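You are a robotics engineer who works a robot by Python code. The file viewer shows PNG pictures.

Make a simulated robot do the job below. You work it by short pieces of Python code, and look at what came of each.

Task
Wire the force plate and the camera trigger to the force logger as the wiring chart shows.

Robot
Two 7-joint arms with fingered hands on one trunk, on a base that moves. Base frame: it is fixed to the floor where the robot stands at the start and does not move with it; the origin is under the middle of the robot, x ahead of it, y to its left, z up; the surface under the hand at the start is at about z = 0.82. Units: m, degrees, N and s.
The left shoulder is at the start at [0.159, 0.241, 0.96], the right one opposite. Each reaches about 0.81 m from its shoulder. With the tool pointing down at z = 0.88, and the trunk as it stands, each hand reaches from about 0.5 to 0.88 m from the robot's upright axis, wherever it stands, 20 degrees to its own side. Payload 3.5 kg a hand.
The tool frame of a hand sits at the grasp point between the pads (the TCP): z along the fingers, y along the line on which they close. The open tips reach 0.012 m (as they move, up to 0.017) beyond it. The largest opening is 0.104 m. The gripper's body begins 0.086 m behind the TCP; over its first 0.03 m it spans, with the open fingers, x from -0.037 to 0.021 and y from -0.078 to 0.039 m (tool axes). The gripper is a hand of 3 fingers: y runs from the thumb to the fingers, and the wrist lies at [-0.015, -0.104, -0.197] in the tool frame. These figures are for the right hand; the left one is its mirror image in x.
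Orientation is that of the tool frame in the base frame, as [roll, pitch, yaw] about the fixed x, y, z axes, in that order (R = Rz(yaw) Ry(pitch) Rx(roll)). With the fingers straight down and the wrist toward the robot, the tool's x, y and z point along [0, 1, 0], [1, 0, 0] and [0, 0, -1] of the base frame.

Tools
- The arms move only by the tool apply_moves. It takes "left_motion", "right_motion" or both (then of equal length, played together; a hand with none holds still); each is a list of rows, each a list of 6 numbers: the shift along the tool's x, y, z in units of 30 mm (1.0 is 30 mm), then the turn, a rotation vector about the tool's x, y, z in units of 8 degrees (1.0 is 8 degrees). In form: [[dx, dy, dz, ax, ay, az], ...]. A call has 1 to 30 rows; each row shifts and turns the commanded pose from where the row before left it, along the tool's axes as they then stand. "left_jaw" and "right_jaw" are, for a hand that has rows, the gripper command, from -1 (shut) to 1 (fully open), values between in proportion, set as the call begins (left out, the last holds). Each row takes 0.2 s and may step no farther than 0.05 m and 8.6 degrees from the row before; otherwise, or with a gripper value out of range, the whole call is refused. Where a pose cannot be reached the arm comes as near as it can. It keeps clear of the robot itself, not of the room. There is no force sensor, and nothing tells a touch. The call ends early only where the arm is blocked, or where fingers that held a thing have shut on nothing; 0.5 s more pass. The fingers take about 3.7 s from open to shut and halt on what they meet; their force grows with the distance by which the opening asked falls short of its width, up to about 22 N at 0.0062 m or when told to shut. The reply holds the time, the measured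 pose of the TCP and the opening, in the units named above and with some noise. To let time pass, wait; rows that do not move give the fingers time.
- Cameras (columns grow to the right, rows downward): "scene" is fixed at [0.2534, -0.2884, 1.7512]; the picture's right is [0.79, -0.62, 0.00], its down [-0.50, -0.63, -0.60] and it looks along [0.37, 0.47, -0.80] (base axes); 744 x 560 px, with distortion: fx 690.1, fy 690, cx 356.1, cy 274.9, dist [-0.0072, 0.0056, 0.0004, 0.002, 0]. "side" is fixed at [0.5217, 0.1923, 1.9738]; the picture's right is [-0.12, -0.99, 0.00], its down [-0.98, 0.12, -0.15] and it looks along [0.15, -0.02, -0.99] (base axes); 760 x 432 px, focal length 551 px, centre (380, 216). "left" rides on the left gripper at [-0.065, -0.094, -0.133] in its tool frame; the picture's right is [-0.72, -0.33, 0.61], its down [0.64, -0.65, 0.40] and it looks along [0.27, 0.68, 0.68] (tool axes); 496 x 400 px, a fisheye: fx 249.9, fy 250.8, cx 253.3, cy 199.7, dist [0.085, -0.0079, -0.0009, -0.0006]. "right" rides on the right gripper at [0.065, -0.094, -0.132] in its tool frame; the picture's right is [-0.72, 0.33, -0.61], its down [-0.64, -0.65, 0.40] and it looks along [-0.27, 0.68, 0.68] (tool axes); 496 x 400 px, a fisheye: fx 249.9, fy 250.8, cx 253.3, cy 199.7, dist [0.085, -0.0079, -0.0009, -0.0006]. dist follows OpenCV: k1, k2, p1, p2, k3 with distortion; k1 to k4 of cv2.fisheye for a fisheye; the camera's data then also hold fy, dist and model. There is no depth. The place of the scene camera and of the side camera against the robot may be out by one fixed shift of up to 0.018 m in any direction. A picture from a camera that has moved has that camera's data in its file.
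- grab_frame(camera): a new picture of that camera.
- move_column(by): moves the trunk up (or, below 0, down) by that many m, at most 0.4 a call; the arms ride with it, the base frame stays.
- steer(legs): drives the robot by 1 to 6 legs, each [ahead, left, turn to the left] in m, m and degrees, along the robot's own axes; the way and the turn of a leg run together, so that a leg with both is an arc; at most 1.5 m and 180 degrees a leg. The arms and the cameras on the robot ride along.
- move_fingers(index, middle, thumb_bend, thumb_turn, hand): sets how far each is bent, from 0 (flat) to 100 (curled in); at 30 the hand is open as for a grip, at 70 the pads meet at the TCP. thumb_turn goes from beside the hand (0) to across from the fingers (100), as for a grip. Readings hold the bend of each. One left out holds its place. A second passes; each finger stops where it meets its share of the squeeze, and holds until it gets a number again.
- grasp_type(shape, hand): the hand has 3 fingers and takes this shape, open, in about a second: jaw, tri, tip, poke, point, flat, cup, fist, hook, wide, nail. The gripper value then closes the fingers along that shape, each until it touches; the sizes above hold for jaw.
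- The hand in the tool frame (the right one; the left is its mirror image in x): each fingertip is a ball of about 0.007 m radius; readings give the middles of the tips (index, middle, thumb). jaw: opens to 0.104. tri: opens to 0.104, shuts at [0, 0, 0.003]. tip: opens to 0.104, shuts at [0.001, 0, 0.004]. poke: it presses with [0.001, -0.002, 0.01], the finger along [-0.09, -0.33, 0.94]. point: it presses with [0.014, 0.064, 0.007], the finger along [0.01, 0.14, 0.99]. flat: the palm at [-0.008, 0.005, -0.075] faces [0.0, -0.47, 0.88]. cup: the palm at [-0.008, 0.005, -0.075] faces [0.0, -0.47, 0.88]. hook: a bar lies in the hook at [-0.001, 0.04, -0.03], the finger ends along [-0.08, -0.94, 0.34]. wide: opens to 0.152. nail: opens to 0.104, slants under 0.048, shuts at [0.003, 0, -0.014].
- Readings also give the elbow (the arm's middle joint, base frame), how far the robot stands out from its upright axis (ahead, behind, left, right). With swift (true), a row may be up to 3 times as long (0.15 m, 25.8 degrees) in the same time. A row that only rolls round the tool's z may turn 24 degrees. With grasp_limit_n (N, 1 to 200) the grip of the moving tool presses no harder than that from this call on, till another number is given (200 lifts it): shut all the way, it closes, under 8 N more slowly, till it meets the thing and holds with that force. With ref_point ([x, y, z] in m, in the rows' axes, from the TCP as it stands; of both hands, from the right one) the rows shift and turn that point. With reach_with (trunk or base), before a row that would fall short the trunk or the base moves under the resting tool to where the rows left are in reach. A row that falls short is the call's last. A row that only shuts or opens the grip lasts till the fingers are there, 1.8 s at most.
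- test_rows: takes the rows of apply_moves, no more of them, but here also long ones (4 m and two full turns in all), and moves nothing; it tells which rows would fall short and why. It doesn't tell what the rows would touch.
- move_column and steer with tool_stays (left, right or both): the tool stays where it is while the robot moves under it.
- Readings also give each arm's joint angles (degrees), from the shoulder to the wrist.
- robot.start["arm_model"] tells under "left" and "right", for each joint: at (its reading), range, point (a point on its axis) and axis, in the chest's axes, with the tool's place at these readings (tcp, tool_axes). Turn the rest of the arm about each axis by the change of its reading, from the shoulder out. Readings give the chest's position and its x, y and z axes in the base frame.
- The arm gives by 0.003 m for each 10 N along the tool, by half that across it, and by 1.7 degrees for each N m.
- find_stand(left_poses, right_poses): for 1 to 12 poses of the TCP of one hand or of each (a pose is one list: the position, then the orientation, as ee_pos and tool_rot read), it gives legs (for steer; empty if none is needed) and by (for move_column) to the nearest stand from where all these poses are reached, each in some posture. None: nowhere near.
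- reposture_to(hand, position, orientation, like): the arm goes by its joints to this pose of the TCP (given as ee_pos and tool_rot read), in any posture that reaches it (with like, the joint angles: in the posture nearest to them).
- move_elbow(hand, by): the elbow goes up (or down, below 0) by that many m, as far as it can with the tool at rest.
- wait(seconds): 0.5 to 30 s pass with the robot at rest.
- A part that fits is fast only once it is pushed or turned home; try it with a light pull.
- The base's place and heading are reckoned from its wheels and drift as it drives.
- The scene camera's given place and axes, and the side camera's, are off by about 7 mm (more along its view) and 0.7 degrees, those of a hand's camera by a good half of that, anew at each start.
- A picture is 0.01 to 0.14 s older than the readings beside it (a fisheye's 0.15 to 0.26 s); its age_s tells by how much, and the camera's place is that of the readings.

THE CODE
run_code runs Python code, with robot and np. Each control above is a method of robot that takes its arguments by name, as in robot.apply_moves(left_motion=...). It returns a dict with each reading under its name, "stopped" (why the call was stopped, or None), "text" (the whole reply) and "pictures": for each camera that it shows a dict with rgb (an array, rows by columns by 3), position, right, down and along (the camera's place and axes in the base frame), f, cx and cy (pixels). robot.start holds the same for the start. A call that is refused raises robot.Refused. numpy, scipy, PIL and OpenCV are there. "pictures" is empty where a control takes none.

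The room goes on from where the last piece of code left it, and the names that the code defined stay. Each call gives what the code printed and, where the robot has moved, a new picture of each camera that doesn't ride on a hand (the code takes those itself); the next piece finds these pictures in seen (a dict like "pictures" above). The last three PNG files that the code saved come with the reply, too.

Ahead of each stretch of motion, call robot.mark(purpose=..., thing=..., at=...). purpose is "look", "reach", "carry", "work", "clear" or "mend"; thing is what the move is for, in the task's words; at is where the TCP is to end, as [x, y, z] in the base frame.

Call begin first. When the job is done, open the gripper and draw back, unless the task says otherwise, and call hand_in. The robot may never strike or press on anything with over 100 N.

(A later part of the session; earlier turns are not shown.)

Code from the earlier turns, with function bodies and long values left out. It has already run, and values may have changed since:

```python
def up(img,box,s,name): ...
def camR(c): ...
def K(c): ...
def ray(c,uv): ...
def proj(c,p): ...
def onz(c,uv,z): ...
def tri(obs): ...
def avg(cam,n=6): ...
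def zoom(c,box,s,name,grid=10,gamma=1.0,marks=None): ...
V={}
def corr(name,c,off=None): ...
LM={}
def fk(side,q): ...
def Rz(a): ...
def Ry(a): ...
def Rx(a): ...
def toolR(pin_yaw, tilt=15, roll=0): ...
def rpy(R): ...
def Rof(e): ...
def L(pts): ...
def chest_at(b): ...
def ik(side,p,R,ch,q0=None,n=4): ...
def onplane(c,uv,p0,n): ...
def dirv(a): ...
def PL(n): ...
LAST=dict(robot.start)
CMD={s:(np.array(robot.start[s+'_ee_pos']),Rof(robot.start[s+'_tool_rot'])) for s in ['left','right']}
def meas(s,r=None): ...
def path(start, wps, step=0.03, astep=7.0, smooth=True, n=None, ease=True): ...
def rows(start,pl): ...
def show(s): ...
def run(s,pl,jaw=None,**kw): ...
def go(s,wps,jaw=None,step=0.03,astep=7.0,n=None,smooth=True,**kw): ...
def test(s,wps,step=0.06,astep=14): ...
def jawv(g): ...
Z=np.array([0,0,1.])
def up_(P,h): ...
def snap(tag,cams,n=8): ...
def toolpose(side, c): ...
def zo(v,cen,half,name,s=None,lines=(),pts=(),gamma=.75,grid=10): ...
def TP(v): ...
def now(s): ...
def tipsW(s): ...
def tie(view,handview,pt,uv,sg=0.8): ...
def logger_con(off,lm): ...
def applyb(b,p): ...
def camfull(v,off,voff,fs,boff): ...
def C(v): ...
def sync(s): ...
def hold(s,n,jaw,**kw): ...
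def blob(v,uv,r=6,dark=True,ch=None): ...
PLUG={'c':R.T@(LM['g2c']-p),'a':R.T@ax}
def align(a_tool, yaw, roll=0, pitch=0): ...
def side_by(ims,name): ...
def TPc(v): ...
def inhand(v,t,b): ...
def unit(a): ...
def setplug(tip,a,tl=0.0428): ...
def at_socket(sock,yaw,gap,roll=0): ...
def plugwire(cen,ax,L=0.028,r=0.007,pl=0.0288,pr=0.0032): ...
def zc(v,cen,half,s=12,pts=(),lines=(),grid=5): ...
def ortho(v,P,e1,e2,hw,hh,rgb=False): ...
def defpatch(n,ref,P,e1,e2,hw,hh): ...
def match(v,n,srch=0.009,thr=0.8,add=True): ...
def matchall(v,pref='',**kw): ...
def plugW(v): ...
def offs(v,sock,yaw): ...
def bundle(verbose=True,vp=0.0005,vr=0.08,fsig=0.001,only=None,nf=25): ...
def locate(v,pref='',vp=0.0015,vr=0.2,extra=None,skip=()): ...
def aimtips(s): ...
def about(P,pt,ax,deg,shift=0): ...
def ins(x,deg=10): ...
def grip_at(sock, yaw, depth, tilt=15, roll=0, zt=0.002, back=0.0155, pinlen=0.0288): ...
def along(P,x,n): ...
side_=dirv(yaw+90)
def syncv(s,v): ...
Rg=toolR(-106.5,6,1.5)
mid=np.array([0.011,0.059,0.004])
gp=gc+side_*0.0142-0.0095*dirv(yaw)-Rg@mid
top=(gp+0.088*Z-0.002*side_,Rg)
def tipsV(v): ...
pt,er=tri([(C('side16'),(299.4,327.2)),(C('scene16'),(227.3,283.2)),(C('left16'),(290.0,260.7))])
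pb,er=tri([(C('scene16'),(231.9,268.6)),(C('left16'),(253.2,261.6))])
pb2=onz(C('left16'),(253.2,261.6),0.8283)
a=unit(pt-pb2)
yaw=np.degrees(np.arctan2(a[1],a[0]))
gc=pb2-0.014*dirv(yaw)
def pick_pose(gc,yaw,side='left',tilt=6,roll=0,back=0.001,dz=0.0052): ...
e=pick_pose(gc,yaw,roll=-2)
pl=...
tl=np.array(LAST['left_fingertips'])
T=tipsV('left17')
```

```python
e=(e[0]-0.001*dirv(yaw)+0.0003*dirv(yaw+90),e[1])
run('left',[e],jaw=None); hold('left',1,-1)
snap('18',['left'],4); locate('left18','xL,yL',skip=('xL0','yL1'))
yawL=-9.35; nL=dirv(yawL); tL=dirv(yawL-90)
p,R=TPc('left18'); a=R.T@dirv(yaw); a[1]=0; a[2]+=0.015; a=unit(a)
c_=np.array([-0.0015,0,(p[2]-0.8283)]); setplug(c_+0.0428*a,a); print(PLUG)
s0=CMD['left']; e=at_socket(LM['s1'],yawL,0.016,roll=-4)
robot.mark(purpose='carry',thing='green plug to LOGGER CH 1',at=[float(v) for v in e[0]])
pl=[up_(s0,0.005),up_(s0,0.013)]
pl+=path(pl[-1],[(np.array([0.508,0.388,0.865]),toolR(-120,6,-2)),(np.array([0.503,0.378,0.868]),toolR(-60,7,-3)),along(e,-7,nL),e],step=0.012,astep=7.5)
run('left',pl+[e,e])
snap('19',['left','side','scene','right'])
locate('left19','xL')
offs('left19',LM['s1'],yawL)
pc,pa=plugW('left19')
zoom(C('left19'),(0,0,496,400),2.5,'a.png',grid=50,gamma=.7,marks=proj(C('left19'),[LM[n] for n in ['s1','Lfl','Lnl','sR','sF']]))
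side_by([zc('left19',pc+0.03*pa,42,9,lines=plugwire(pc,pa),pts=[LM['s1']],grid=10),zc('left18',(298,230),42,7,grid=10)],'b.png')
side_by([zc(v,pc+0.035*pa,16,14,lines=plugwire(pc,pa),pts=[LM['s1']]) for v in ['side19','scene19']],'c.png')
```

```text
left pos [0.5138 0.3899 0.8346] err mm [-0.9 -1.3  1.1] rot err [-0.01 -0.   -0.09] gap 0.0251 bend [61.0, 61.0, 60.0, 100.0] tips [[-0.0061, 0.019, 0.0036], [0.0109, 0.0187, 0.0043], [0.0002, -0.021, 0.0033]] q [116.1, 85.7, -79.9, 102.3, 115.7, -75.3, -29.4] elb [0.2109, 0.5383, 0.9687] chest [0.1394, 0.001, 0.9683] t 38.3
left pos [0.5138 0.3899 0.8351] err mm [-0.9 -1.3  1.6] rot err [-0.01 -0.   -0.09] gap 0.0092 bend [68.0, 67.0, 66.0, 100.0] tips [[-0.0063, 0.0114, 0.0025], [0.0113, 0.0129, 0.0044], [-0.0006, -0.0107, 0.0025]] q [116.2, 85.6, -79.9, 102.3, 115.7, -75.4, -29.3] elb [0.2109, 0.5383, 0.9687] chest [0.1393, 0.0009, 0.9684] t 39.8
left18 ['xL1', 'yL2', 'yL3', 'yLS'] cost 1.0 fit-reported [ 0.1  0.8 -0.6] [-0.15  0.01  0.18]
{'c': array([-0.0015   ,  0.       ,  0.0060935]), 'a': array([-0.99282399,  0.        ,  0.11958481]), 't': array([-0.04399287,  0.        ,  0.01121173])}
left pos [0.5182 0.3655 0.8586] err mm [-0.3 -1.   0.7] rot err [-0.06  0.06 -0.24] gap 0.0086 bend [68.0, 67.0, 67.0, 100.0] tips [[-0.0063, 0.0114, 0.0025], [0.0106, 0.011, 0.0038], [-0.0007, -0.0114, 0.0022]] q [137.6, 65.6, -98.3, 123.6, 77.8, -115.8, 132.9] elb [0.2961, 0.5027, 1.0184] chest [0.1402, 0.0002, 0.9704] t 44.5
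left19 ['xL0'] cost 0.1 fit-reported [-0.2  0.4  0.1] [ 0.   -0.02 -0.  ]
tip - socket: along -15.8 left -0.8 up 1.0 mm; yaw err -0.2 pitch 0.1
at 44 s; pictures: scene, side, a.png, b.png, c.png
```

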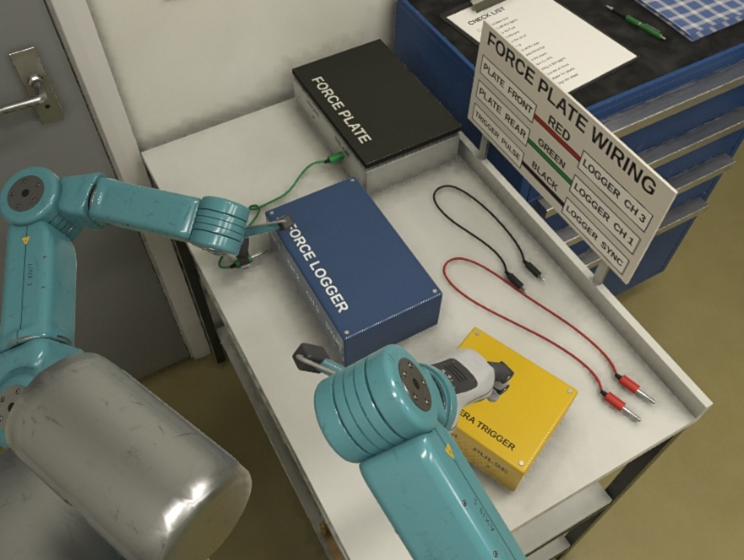

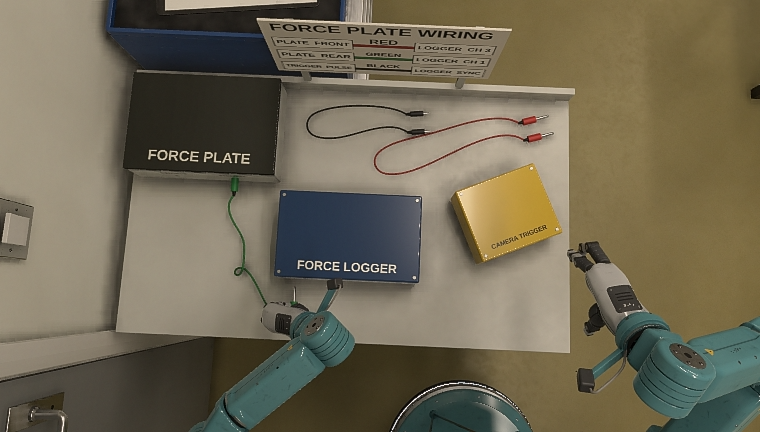

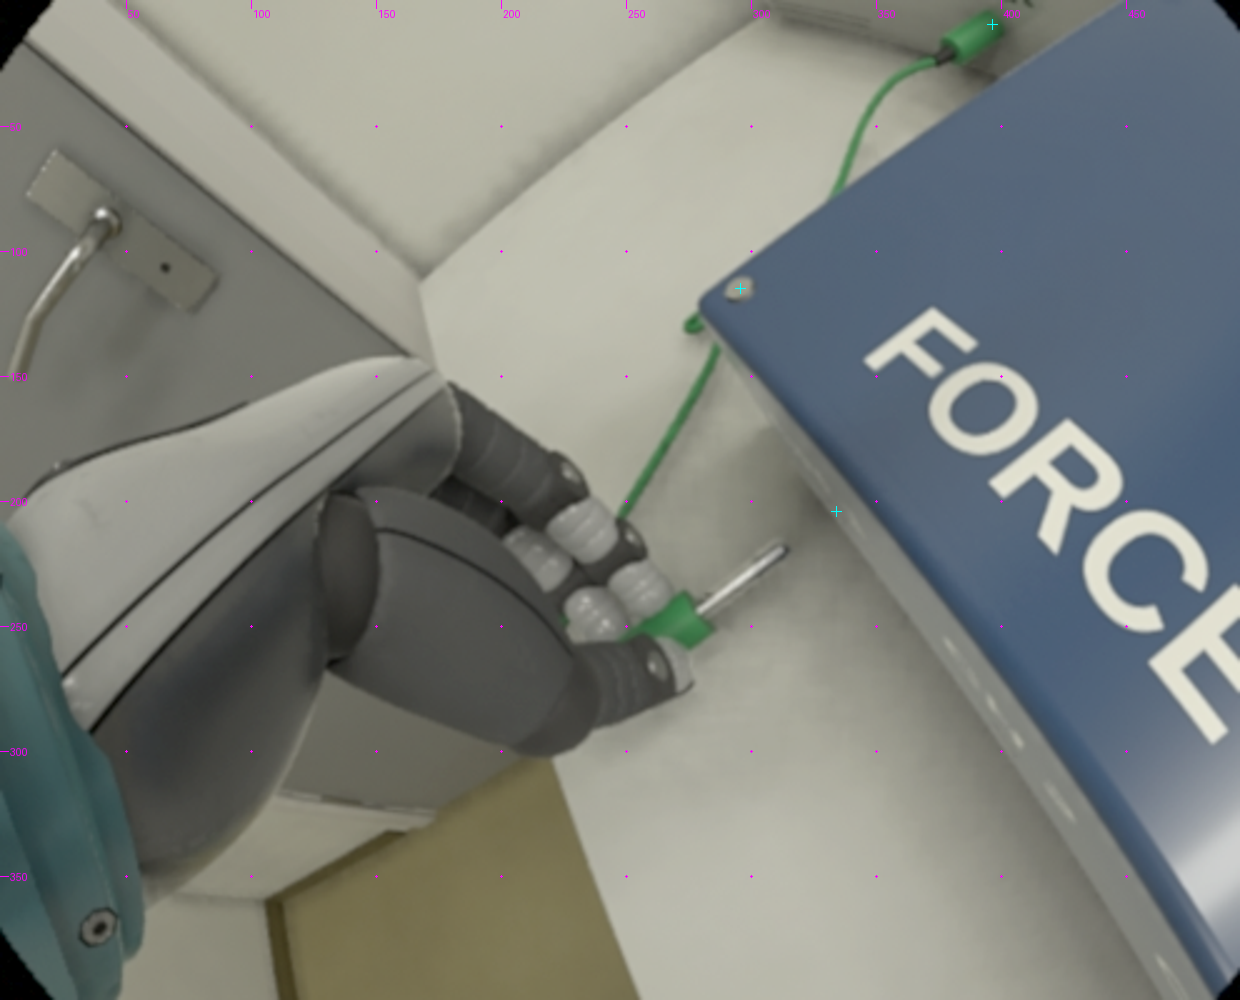

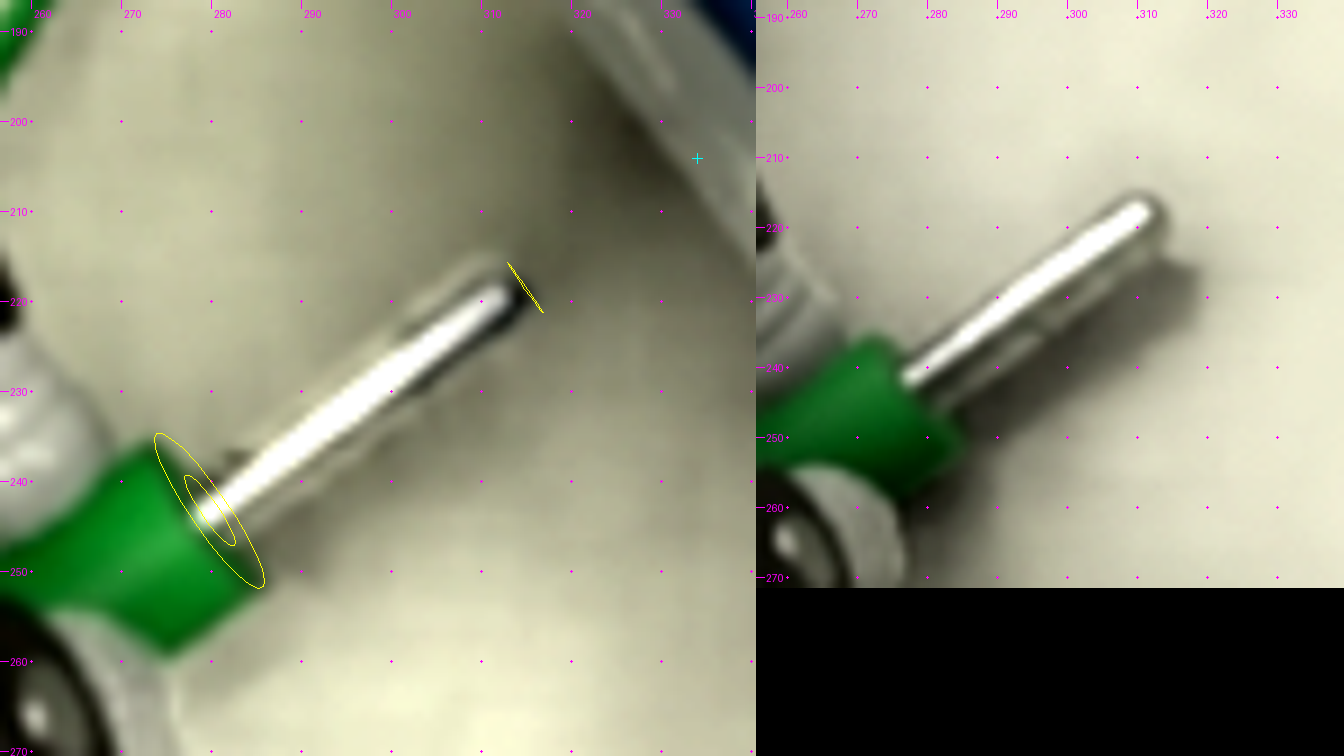

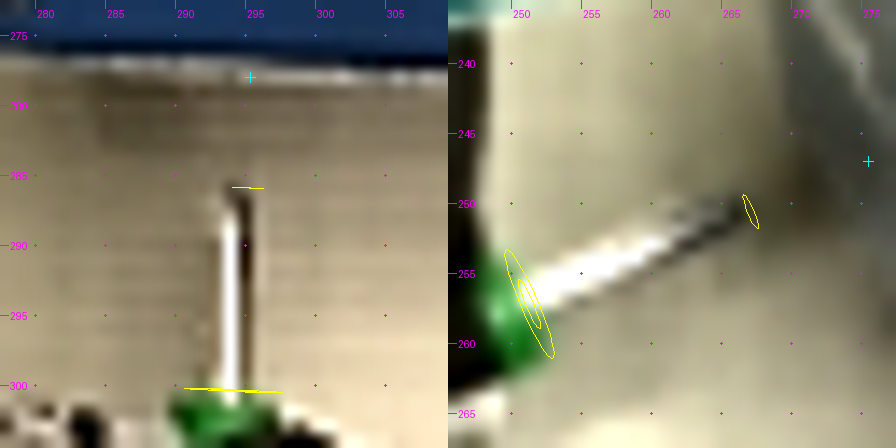

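```python
def centroid(v,uv,r,f):
    img=V[v][1]['rgb'].astype(float); 
    if len(uv)==3: uv=proj(C(v),uv)
    x,y=int(round(uv[0])),int(round(uv[1])); Y,X=np.mgrid[y-r:y+r+1,x-r:x+r+1]; w=f(img[y-r:y+r+1,x-r:x+r+1])*((X-x)**2+(Y-y)**2<=r*r)
    return ((w*X).sum()/w.sum(),(w*Y).sum()/w.sum())
def screw(v,n,r=9):
    def f(a):
        g=a[...,0]; lo,hi=np.percentile(g,20),np.percentile(g[r-2:r+3,r-2:r+3],60); return np.clip((g-lo)/(hi-lo)*2-0.4,0,1)
    return centroid(v,LM[n],r,f)
sc_=screw('left19','Lnl'); print(sc_)
locate('left19','xL',extra={'Lnl':sc_}); offs('left19',LM['s1'],yawL)
im=V['side19'][1]['rgb'].astype(int)
print(np.arange(289,301)); print(im[283:304,289:301].mean(2).astype(int)); print((im[301:304,289:301,1]-im[301:304,289:301,0]))
for sx in [294.3,294.6]:
    q,er=tri([(C('side19'),(sx,286.0)),(C('left19'),(314.0,218.2))]); d=q-LM['s1']; p,R=TPc('left19'); print(np.round([d@nL,-d@tL,d[2]],4),er,np.round(R.T@(q-p),4),proj(C('scene19'),q))
q,er=tri([(C('side19'),(293.7,300.8)),(C('left19'),(279.5,243.7))]); d=q-LM['s1']; print(np.round([d@nL,-d@tL,d[2]],4),er,np.round(R.T@(q-p),4))
side_by([zc('left19',(300,230),28,16),zc('right19',pc+0.03*pa,16,14,lines=plugwire(pc,pa)) if proj(C('right19'),pc)[0]>16 else zc('scene19',pc+0.03*pa,16,14)],'a.png')
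```

```text
(np.float64(294.6343122372723), np.float64(113.78809551611398))
left19 ['Lnl', 'xL0'] cost 2.2 fit-reported [ 0.3  0.7 -1.5] [-0.19  0.03 -0.15]
tip - socket: along -15.3 left -0.3 up -0.6 mm; yaw err -0.0 pitch 0.2
[289 290 291 292 293 294 295 296 297 298 299 300]
[[ 59  60  61  64  67  68  67  69  70  71  70  72]
 [ 67  67  68  72  70  72  70  77  76  76  77  78]
 [ 71  72  71  73  75  74  76  83  80  81  82  83]
 [ 72  71  74  74  78  57  68  87  83  84  84  84]
 [ 75  75  75  81  91  66  42  87  89  89  87  87]
 [ 76  75  74  78  88 104  40  93  87  88  86  86]
 [ 77  78  77  78  92 139  46  95  91  91  89  87]
 [ 75  74  74  70  71 158  29  96  91  91  90  90]
 [ 80  77  78  73  72 174  32 101  99 100  98  96]
 [ 79  77  74  74  75 191  37 102  95  96  97  94]
 [ 82  80  77  75  76 199  50 102  99 101  99  99]
 [ 78  76  74  74  80 207  53  96  98  99  98  98]
 [ 82  80  78  73  82 210  55  96 102 104 104 105]
 [ 81  80  75  83  82 209  59 102 102 102 104 106]
 [ 84  84  78  76  81 208  60 105 107 108 111 112]
 [ 84  84  80  78  81 203  63 106 108 108 110 111]
 [ 85  82  78  69  94 203  63 108 104 109 110 111]
 [ 87  84  82  70 110 192  73 109 111 116 115 115]
 [ 89  65  65  62  76 138  67  92 100 120 116 115]
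 [ 90  44  35  49  57  73  68  55  59 136 130 124]
 [105  77  36  53  67  72  58  43  33  81  61 121]]
[[-3  4 13 17 16 14 13  8  1 -5 -8 -8]
 [-2  9 23 32 32 27 23 16  6 -3 -6 -7]
 [-1  9 24 35 33 27 20 13  5 -2 -5 -6]]
[-0.0159  0.0017 -0.0034] [array([-0. , -0.1]), array([-0.1,  0.1])] [-0.0431  0.0022  0.0137] [266.76043796 251.17698486]
[-0.0158  0.0009 -0.0019] [array([-0. , -0.1]), array([-0.2,  0.1])] [-0.0433  0.0013  0.0123] [266.88316834 250.96031986]
[-0.0453  0.0011 -0.0038] [array([-0. , -0.1]), array([-0.1,  0.3])] [-0.0138  0.0016  0.0105]
at 44 s; pictures: a.png
```

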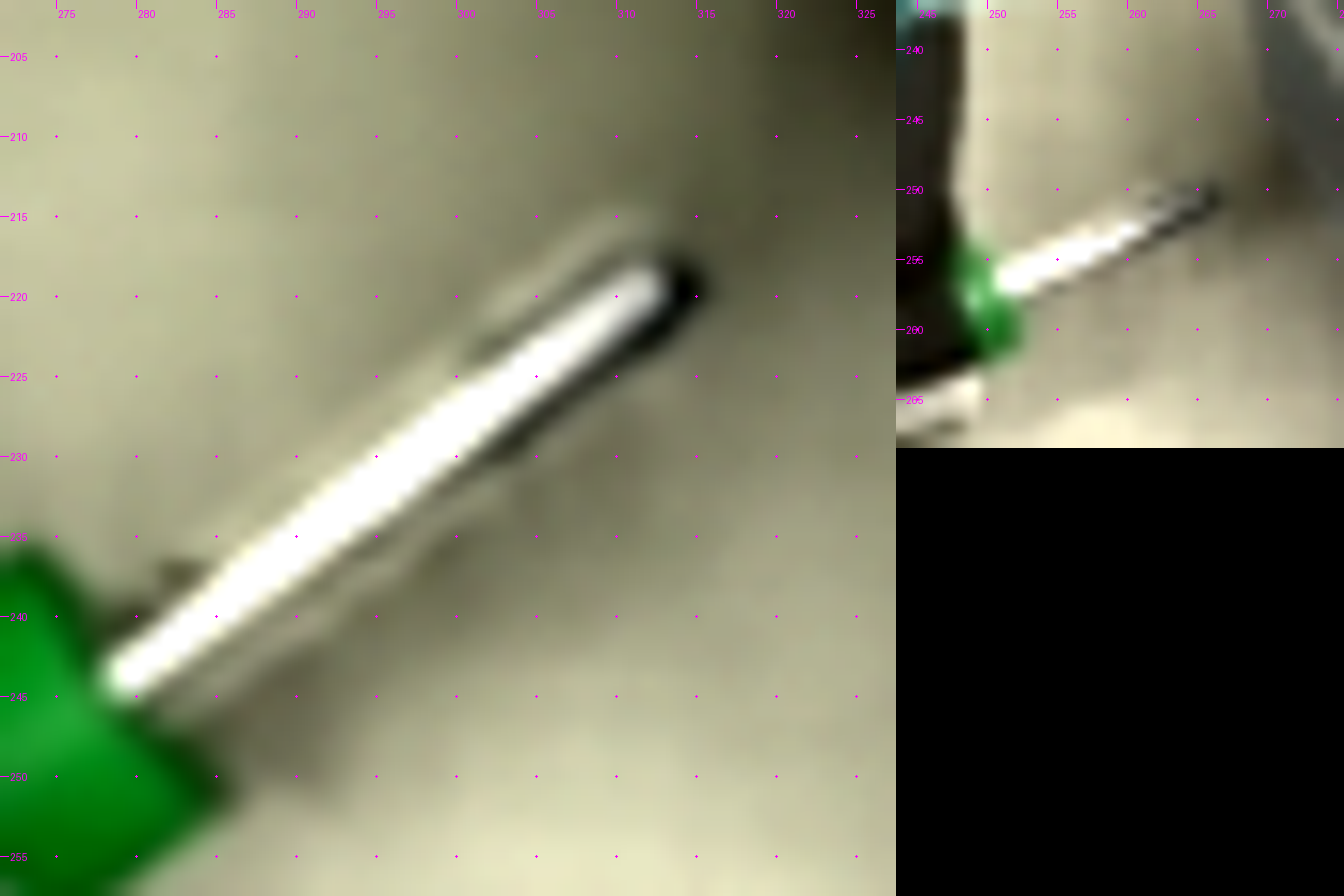

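```python
n_=nL; p0,Rc=CMD['left']; mouth=p0+0.0158*nL+0.0008*tL+0.0014*Z
robot.mark(purpose='work',thing='green plug into LOGGER CH 1',at=[float(v) for v in mouth+0.029*n_])
run('left',[(mouth+x*1e-3*n_,Rc) for x in [-11,-6,-3,-1,1,3,5,8,8]])
snap('20',['left','side','scene'],4)
setplug([-0.0435,0.0008,0.0123],PLUG['a'])
locate('left20','xL',extra={'Lnl':screw('left20','Lnl')}); offs('left20',LM['s1'],yawL)
pc,pa=plugW('left20')
zo('left20',pc+0.02*pa,50,'a.png',lines=plugwire(pc,pa),pts=[LM['s1']])
print(match('side20','xL3',add=False))
```

```text
left pos [0.5424 0.3607 0.86  ] err mm [ 0.5 -1.1  0.7] rot err [-0.08 -0.04 -0.34] gap 0.0096 bend [68.0, 68.0, 66.0, 100.0] tips [[-0.0059, 0.0098, 0.0026], [0.0107, 0.0112, 0.0025], [0.0, -0.0109, 0.0022]] q [145.3, 60.7, -108.7, 118.1, 79.5, -110.2, 132.3] elb [0.3089, 0.4917, 1.0419] chest [0.1389, 0.0003, 0.9673] t 46.3
left20 ['Lnl', 'xL0'] cost 1.7 fit-reported [-2.1  0.5 -1.1] [0.02 0.   0.12]
tip - socket: along 6.9 left -0.1 up 0.9 mm; yaw err -0.4 pitch 0.0
(1.0, [0.0, 0.0])
at 46 s; pictures: scene, side, a.png
```

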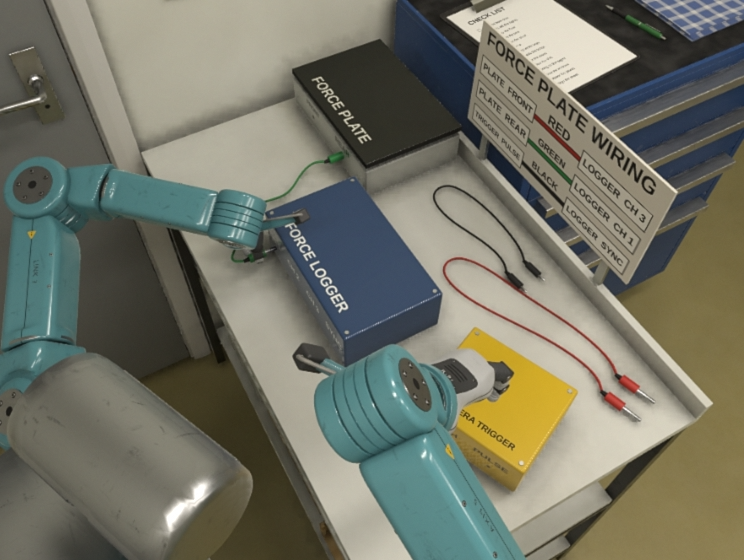

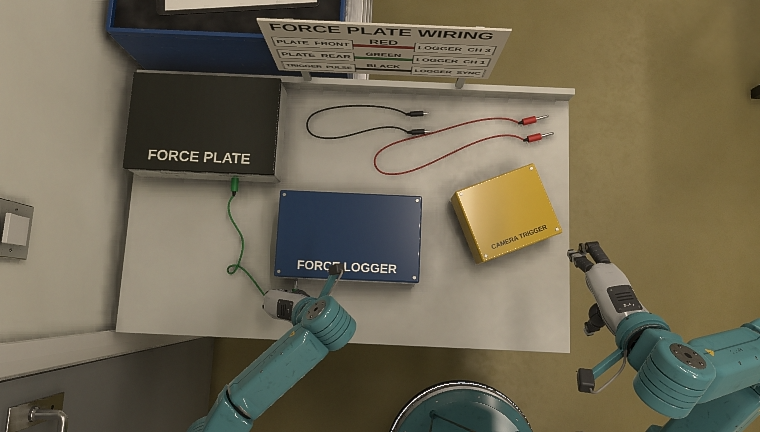

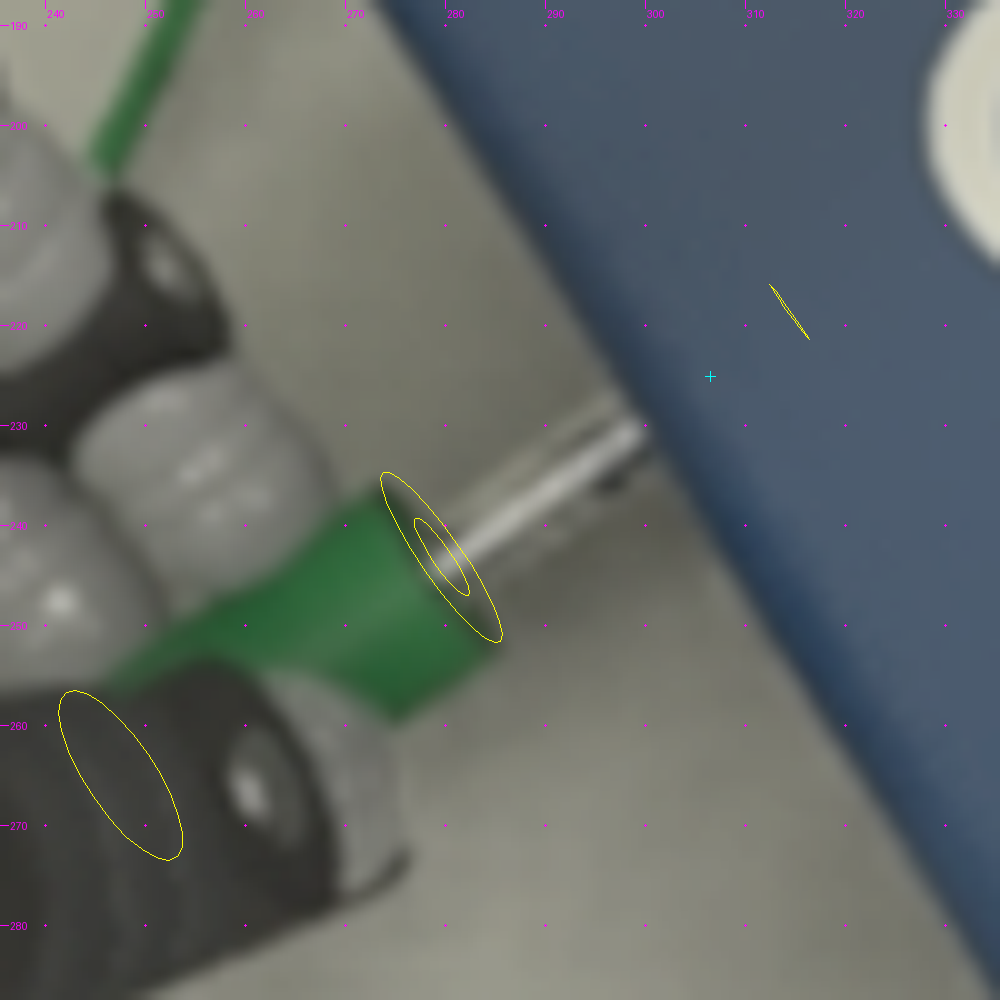

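```python
run('left',[(mouth+x*1e-3*n_+z*1e-3*Z,Rc) for x,z in [(12,-.5),(16,-1),(20,-1.5),(23,-2.2),(26,-2.6),(29,-2.6),(31.5,-2.6),(34,-2.6),(34,-2.6)]])
snap('21',['left','side','scene'],4)
locate('left21','xL',extra={'Lnl':screw('left21','Lnl',12)}); offs('left21',LM['s1'],yawL)
home=plugwire(LM['s1']-0.014*n_,n_)[:2]
zo('left21',LM['s1']-0.02*n_,50,'a.png',lines=home,pts=[LM['s1']])
side_by([zc(v,LM['s1']-0.02*n_,22,14,lines=home,pts=[LM['s1']]) for v in ['side21','scene21']],'b.png')
print(match('side21','xL3',add=False))
```

```text
left pos [0.5637 0.3586 0.8591] err mm [-3.8  1.   2.4] rot err [ 0.08  0.34 -0.03] gap 0.0096 bend [69.0, 68.0, 67.0, 100.0] tips [[-0.0047, 0.0099, 0.0034], [0.0107, 0.0112, 0.0025], [0.0025, -0.0111, 0.0022]] q [143.3, 57.3, -108.4, 112.6, 78.7, -108.8, 130.6] elb [0.3236, 0.4796, 1.0461] chest [0.1389, 0.0008, 0.9685] t 48.2
left21 ['Lnl', 'xL0'] cost 29.6 fit-reported [-3.   1.4 -1.7] [0.12 0.15 0.36]
tip - socket: along 27.8 left 0.4 up -0.8 mm; yaw err -0.5 pitch -0.3
(1.0, [0.0, -0.0])
at 48 s; pictures: scene, side, a.png, b.png
```

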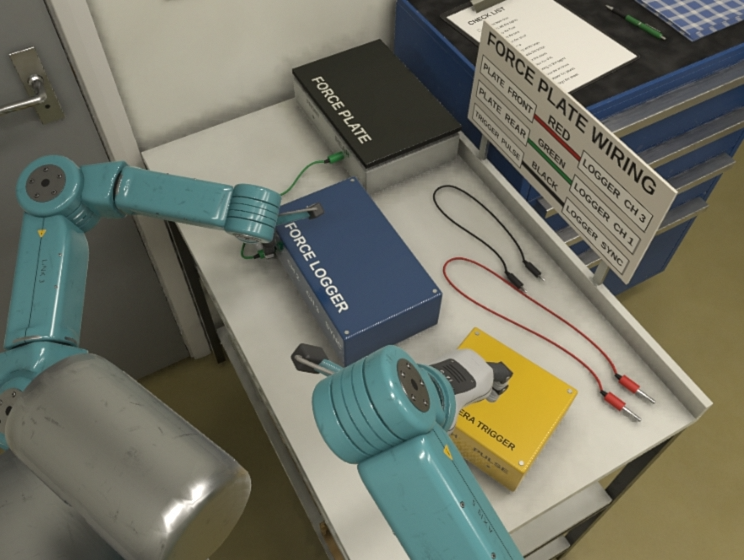

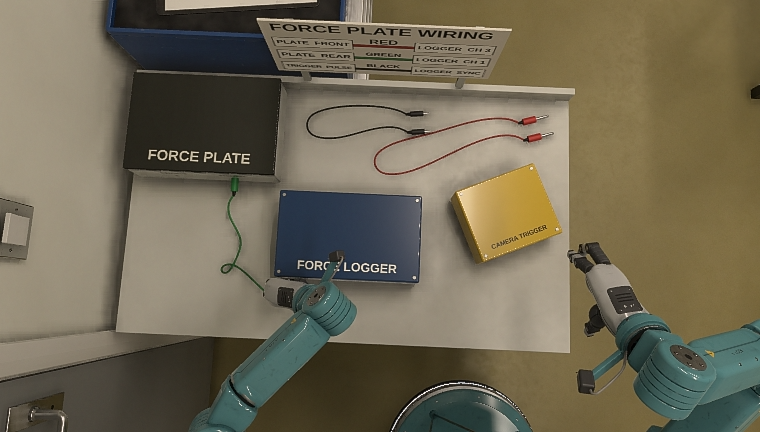

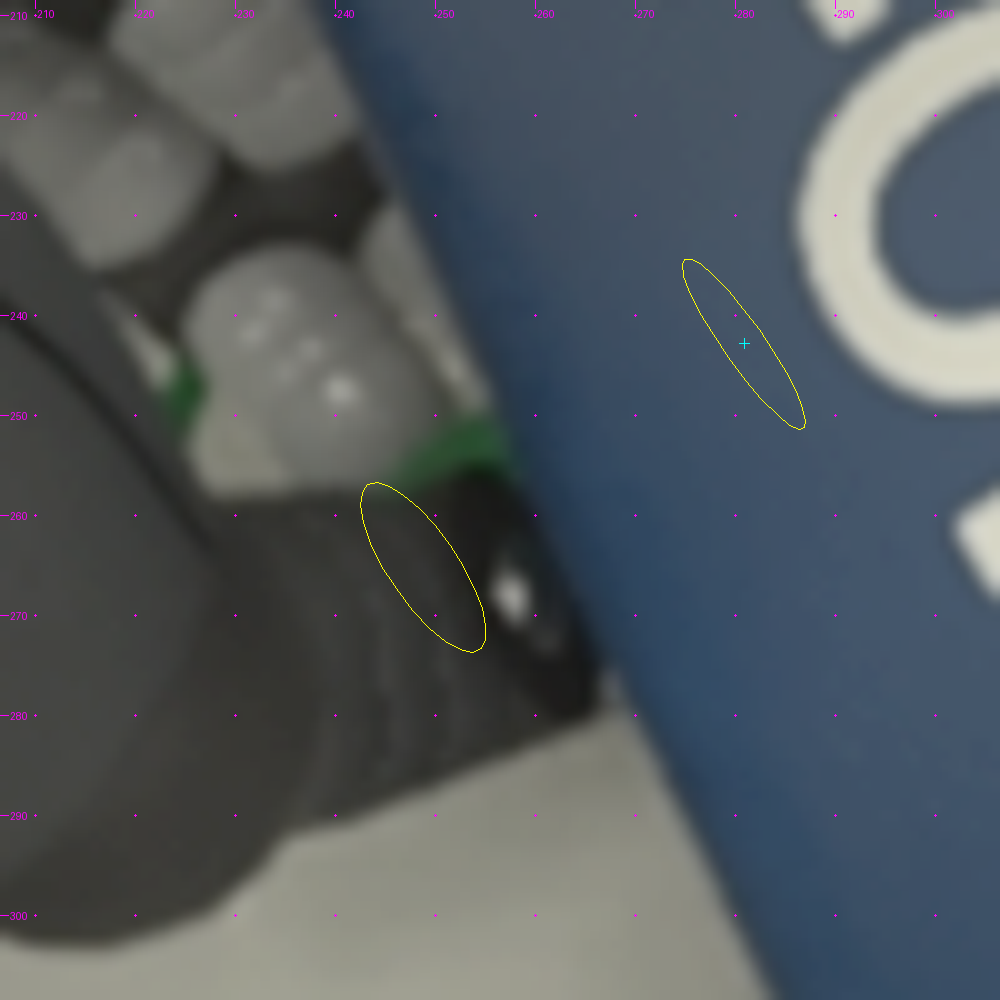

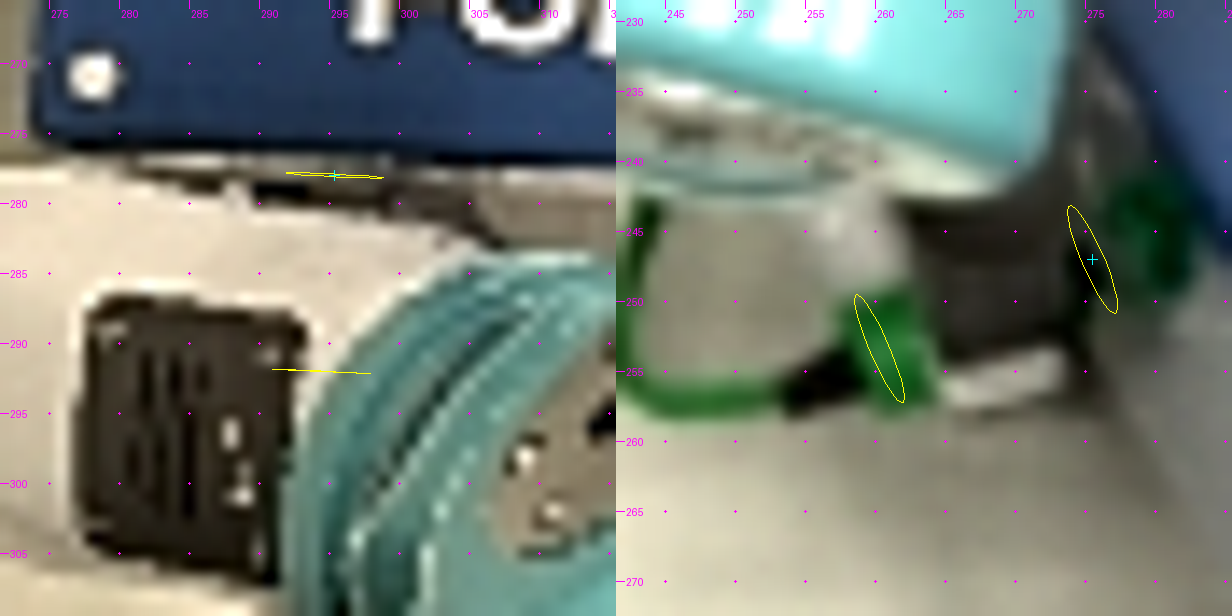

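```python
run('left',[(mouth+x*1e-3*n_+z*1e-3*Z,Rc) for x,z in [(36,-2.6),(37.5,-2.6),(38.7,-2.6),(38.7,-2.6)]])
snap('22',['left','side','scene'],4)
side_by([zc(v,LM['s1']-0.02*n_,22,14,lines=home,pts=[LM['s1']]) for v in ['side22','scene22']],'b.png')
print(match('side22','xL3',add=False))
```

```text
left pos [0.5675 0.3571 0.8592] err mm [-4.7  0.3  2.5] rot err [ 0.08  0.34 -0.03] gap 0.0091 bend [69.0, 68.0, 67.0, 100.0] tips [[-0.0047, 0.0099, 0.0034], [0.0107, 0.0112, 0.0025], [0.0025, -0.0111, 0.0022]] q [143.0, 56.8, -108.3, 111.8, 78.5, -108.6, 130.3] elb [0.3248, 0.4765, 1.0482] chest [0.1386, 0.0009, 0.9685] t 49.1
(1.0, [0.0, -0.0])
at 49 s; pictures: scene, side, b.png
```

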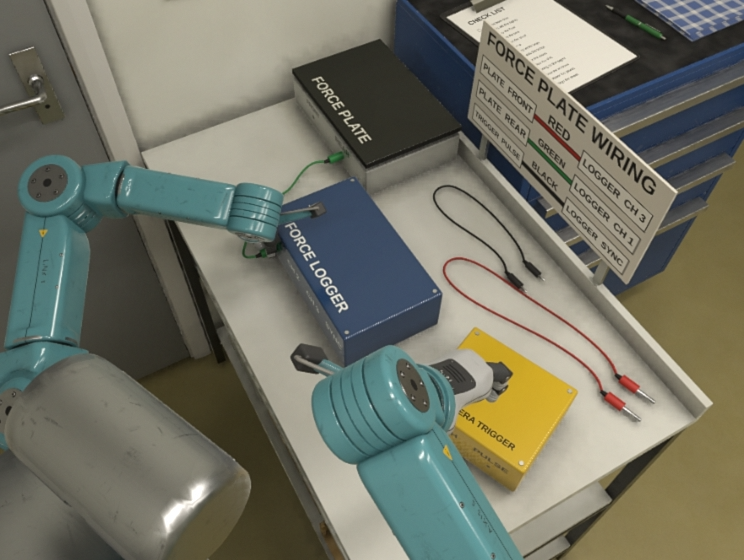

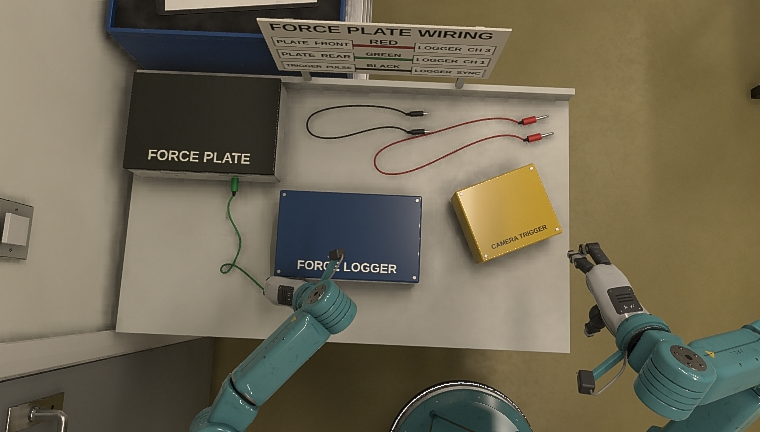

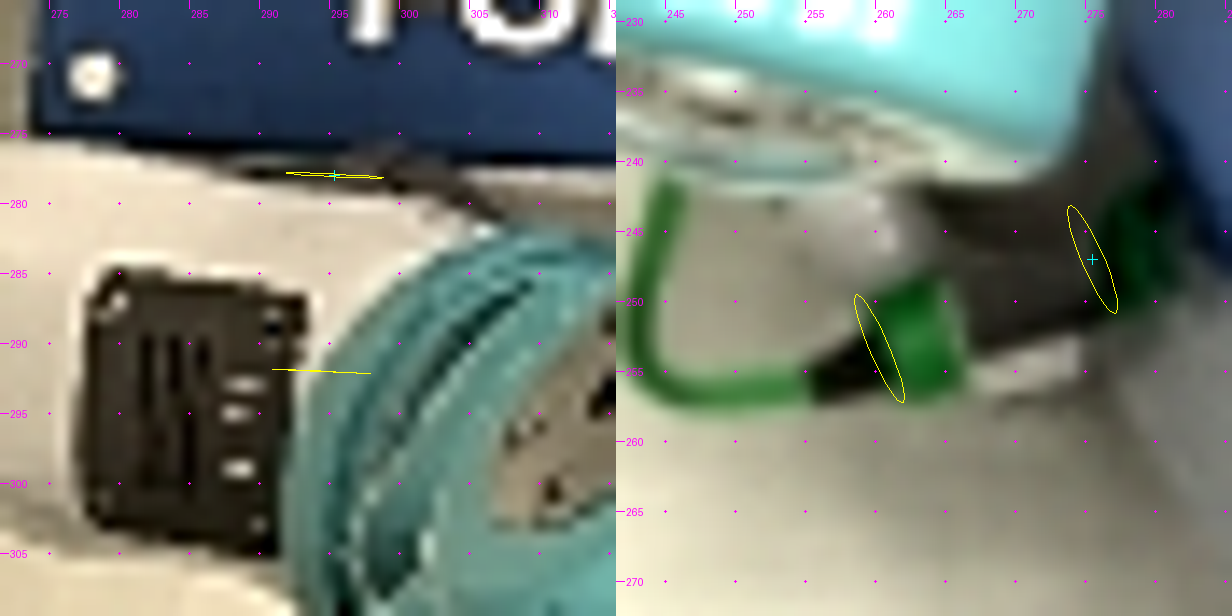

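```python
robot.mark(purpose='work',thing='light pull on green plug in LOGGER CH 1',at=[float(v) for v in mouth+0.028*n_])
run('left',[(mouth+x*1e-3*n_+z*1e-3*Z,Rc) for x,z in [(35,-2.2),(31.5,-1.6),(29.5,-1.2),(28,-1.2),(28,-1.2)]])
snap('23',['side','scene'],4)
side_by([zc(v,LM['s1']-0.02*n_,22,14,lines=home,pts=[LM['s1']]) for v in ['scene22','scene23']],'b.png')
print(LM['r2c'],LM['r2t'],LM['r1c'])
yawr=np.degrees(np.arctan2(*(LM['r2t']-LM['r2c'])[1::-1])); print(yawr)
er=pick_pose(LM['r2c'],yawr,tilt=15,roll=0,back=0.006)
w=[up_(er,.05),er,up_(er,.14),(np.array([.70,.03,.98]),toolR(-60,15,0)),(np.array([.49,.10,.96]),toolR(-20,15,0)),grip_at(LM['s3'],yawL,-0.025,15,0),grip_at(LM['s3'],yawL,0.04,15,0)]
print(robot.test_rows(right_motion=rows(CMD['right'],w))['text'])
for P_ in w: print(ik('right',*P_,chest_at((0,0,0)),q0=[114,29,-81,77,53,-81,35],n=1))
side_by([zc(v,(LM['r2c']+LM['r1c'])/2,26,12,lines=plugwire(LM['r2c'],dirv(yawr))) for v in ['side23','scene23']],'c.png')
```

```text
left pos [0.5637 0.3576 0.8593] err mm [ 2.1 -1.   1.2] rot err [-0.01 -0.25 -0.43] gap 0.0091 bend [68.0, 68.0, 67.0, 100.0] tips [[-0.0058, 0.0098, 0.0032], [0.0107, 0.0112, 0.0025], [-0.0015, -0.0104, 0.0011]] q [143.3, 57.9, -107.9, 113.5, 78.3, -108.8, 130.8] elb [0.3243, 0.482, 1.0481] chest [0.1408, 0.0004, 0.9684] t 50.2
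[ 0.81862257 -0.17582436  0.82825154] [ 0.8235484  -0.21846484  0.82924332] [ 0.85720115 -0.17058092  0.82822667]
-83.41039255061268
right hand would fall short: row 3 (row 3: the arm is stretched; short by 0.036 m and 0.0 degrees; another posture of the arm reaches the last pose; with reach_with the robot looks for a place from which the rows are in reach)
right fingertips at the last pose, as now bent (base frame): [[0.554, 0.277, 0.848], [0.57, 0.275, 0.852], [0.54, 0.16, 0.851]]
(np.float64(0.0), array([120,   6, -72,  34,  54, -75,  16]), array([ 0.46, -0.24,  1.01]))
(np.float64(0.0), array([117,  10, -81,  41,  57, -71,  22]), array([ 0.46, -0.26,  0.98]))
(np.float64(9.4), array([129,  -6, -41,  11,  28, -77,   1]), array([ 0.44, -0.19,  1.06]))
(np.float64(0.0), array([134,  -2, -80,  53,  73, -82,  22]), array([ 0.44, -0.2 ,  1.07]))
(np.float64(0.0), array([133,   7, -73, 101,  85, -78,  24]), array([ 0.44, -0.25,  1.07]))
(np.float64(0.0), array([124, -13, -84,  83,  76, -63,  16]), array([ 0.44, -0.15,  1.02]))
(np.float64(0.0), array([125, -12, -87,  71,  84, -58,   3]), array([ 0.44, -0.15,  1.02]))
at 50 s; pictures: scene, side, b.png, c.png
```

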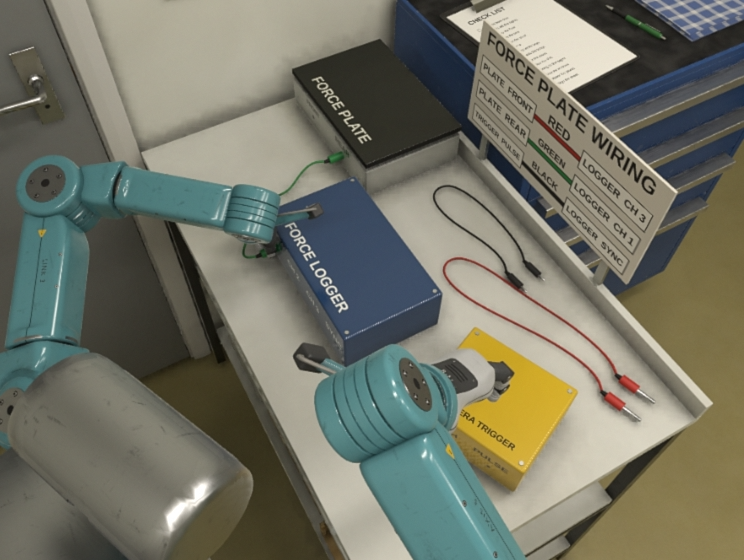

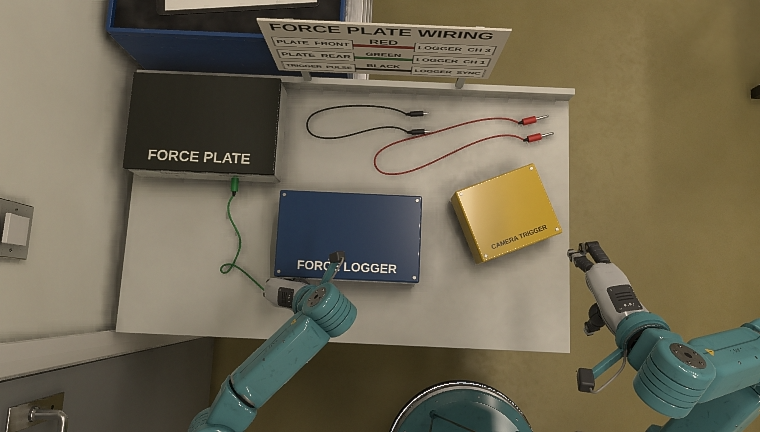

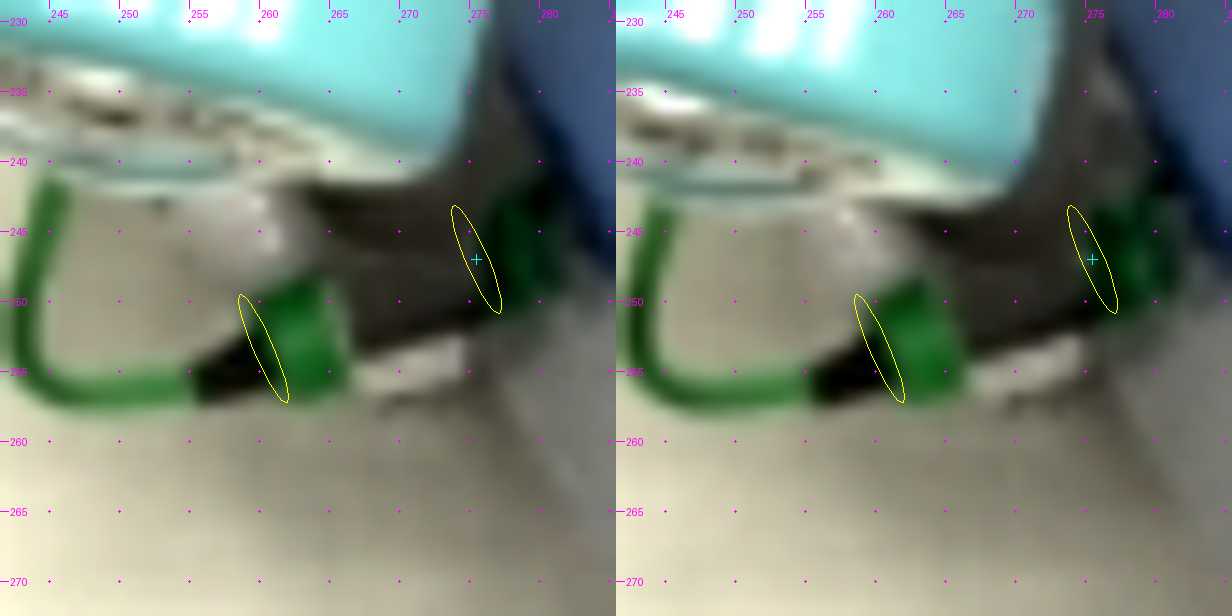

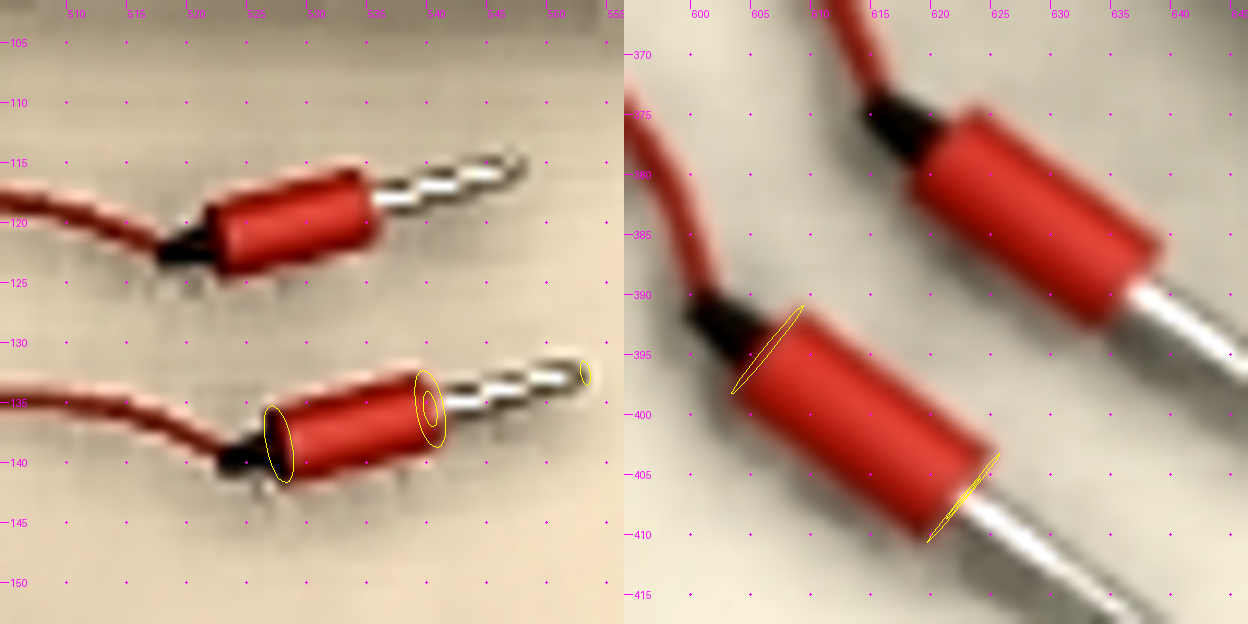

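```python
def run2(pL,pR,jL=None,jR=None,**kw):
    n=max(len(pL),len(pR)); pL=pL+[pL[-1]]*(n-len(pL)); pR=pR+[pR[-1]]*(n-len(pR)); assert n<=30
    a=dict(left_motion=rows(CMD['left'],pL),right_motion=rows(CMD['right'],pR))
    if jL is not None: a['left_jaw']=jL
    if jR is not None: a['right_jaw']=jR
    r=robot.apply_moves(**a,**kw); LAST.update(r); CMD['left']=pL[-1]; CMD['right']=pR[-1]
    if r['stopped'] or 'out of reach' in r['text']: print('PROBLEM',r['stopped'],[l for l in r['text'].split('\n') if 'reach' in l])
    show('left');show('right')
_run=run
def run(s,pl,jaw=None,**kw):
    r=_run(s,pl,jaw,**kw)
    x=[l for l in r['text'].split('\n') if 'reach' in l or 'block' in l or 'back' in l]
    if x: print('NOTE',x)
    return r
def ok(s,pl):
    t=robot.test_rows(**{s+'_motion':rows(CMD[s],pl)})['text'].split('\n')[0]; print(s,len(pl),t); return t.startswith('every')
sync('right')
hv=up_(er,0.04)
pR=path(CMD['right'],[(np.array([0.76,-0.165,1.0]),toolR(yawr,12,18)),(np.array([0.815,-0.17,0.925]),toolR(yawr,15,7)),hv],step=0.028)+[hv]
s0=(mouth+0.030*n_-0.0012*Z,Rc)
park=(np.array([0.58,0.40,0.99]),toolR(-95,8,5))
pL=[s0,s0]+path(s0,[up_(along(s0,-8,n_),0.05),(np.array([0.55,0.375,0.97]),toolR(-35,8,0)),park],step=0.025)
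if ok('right',pR) and ok('left',pL):
    robot.mark(purpose='clear',thing='green plug in LOGGER CH 1',at=[float(v) for v in park[0]])
    run('left',pL[:2],jaw=jawv(0.024))
    robot.mark(purpose='reach',thing='red lead, first plug (left hand draws back)',at=[float(v) for v in er[0]])
    run2(pL[2:],pR,None,jawv(0.022))
    snap('24',['right','left','side','scene'])
    T=tipsW('right')
    zoom(C('right24'),(0,0,496,400),2.5,'a.png',grid=50,gamma=.7,marks=proj(C('right24'),[LM[n] for n in ['Tfr','r1c','r2c','b1c','b2c']]))
    zo('right24',LM['r2c']+0.01*Z,65,'b.png',pts=T,lines=plugwire(LM['r2c'],dirv(yawr))+plugwire(LM['r1c'],dirv(yawr)))
    side_by([zc(v,T.mean(0),30,11,pts=T) for v in ['side24','scene24']],'c.png')
```

```text
right 18 every row is in reach
left 17 every row is in reach
left pos [0.5639 0.3573 0.8593] err mm [ 0.3 -0.9  1.2] rot err [-0.19 -0.12 -0.35] gap 0.018 bend [63.0, 63.0, 64.0, 100.0] tips [[-0.0057, 0.0168, 0.0042], [0.0107, 0.0161, 0.0041], [0.0006, -0.0159, 0.0032]] q [143.1, 57.7, -108.0, 113.3, 78.4, -108.8, 130.8] elb [0.3212, 0.4802, 1.0448] chest [0.1404, 0.0003, 0.9684] t 51.1
left pos [0.581  0.3973 0.9914] err mm [ 1.  -2.7  1.4] rot err [ 0.16 -0.07 -0.19] gap 0.0255 bend [61.0, 61.0, 60.0, 100.0] tips [[-0.0058, 0.0193, 0.0035], [0.011, 0.0183, 0.0038], [-0.0007, -0.0201, 0.0035]] q [144.7, 75.5, -86.1, 97.0, 95.9, -81.0, 21.2] elb [0.2443, 0.5236, 1.0159] chest [0.1403, 0.0002, 0.9686] t 55.1
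right pos [ 0.8156 -0.1723  0.8752] err mm [-2.3 -2.4  1.7] rot err [ 0.03 -0.29  0.09] gap 0.0216 bend [61.0, 62.0, 62.0, 100.0] tips [[0.006, 0.018, 0.0035], [-0.0111, 0.0181, 0.0038], [0.0002, -0.0186, 0.0037]] q [122.6, 8.8, -85.0, 38.1, 64.1, -71.9, 19.8] elb [0.4559, -0.2592, 1.0125] chest [0.1403, 0.0002, 0.9686] t 55.1
at 55 s; pictures: scene, side, a.png, b.png, c.png
```

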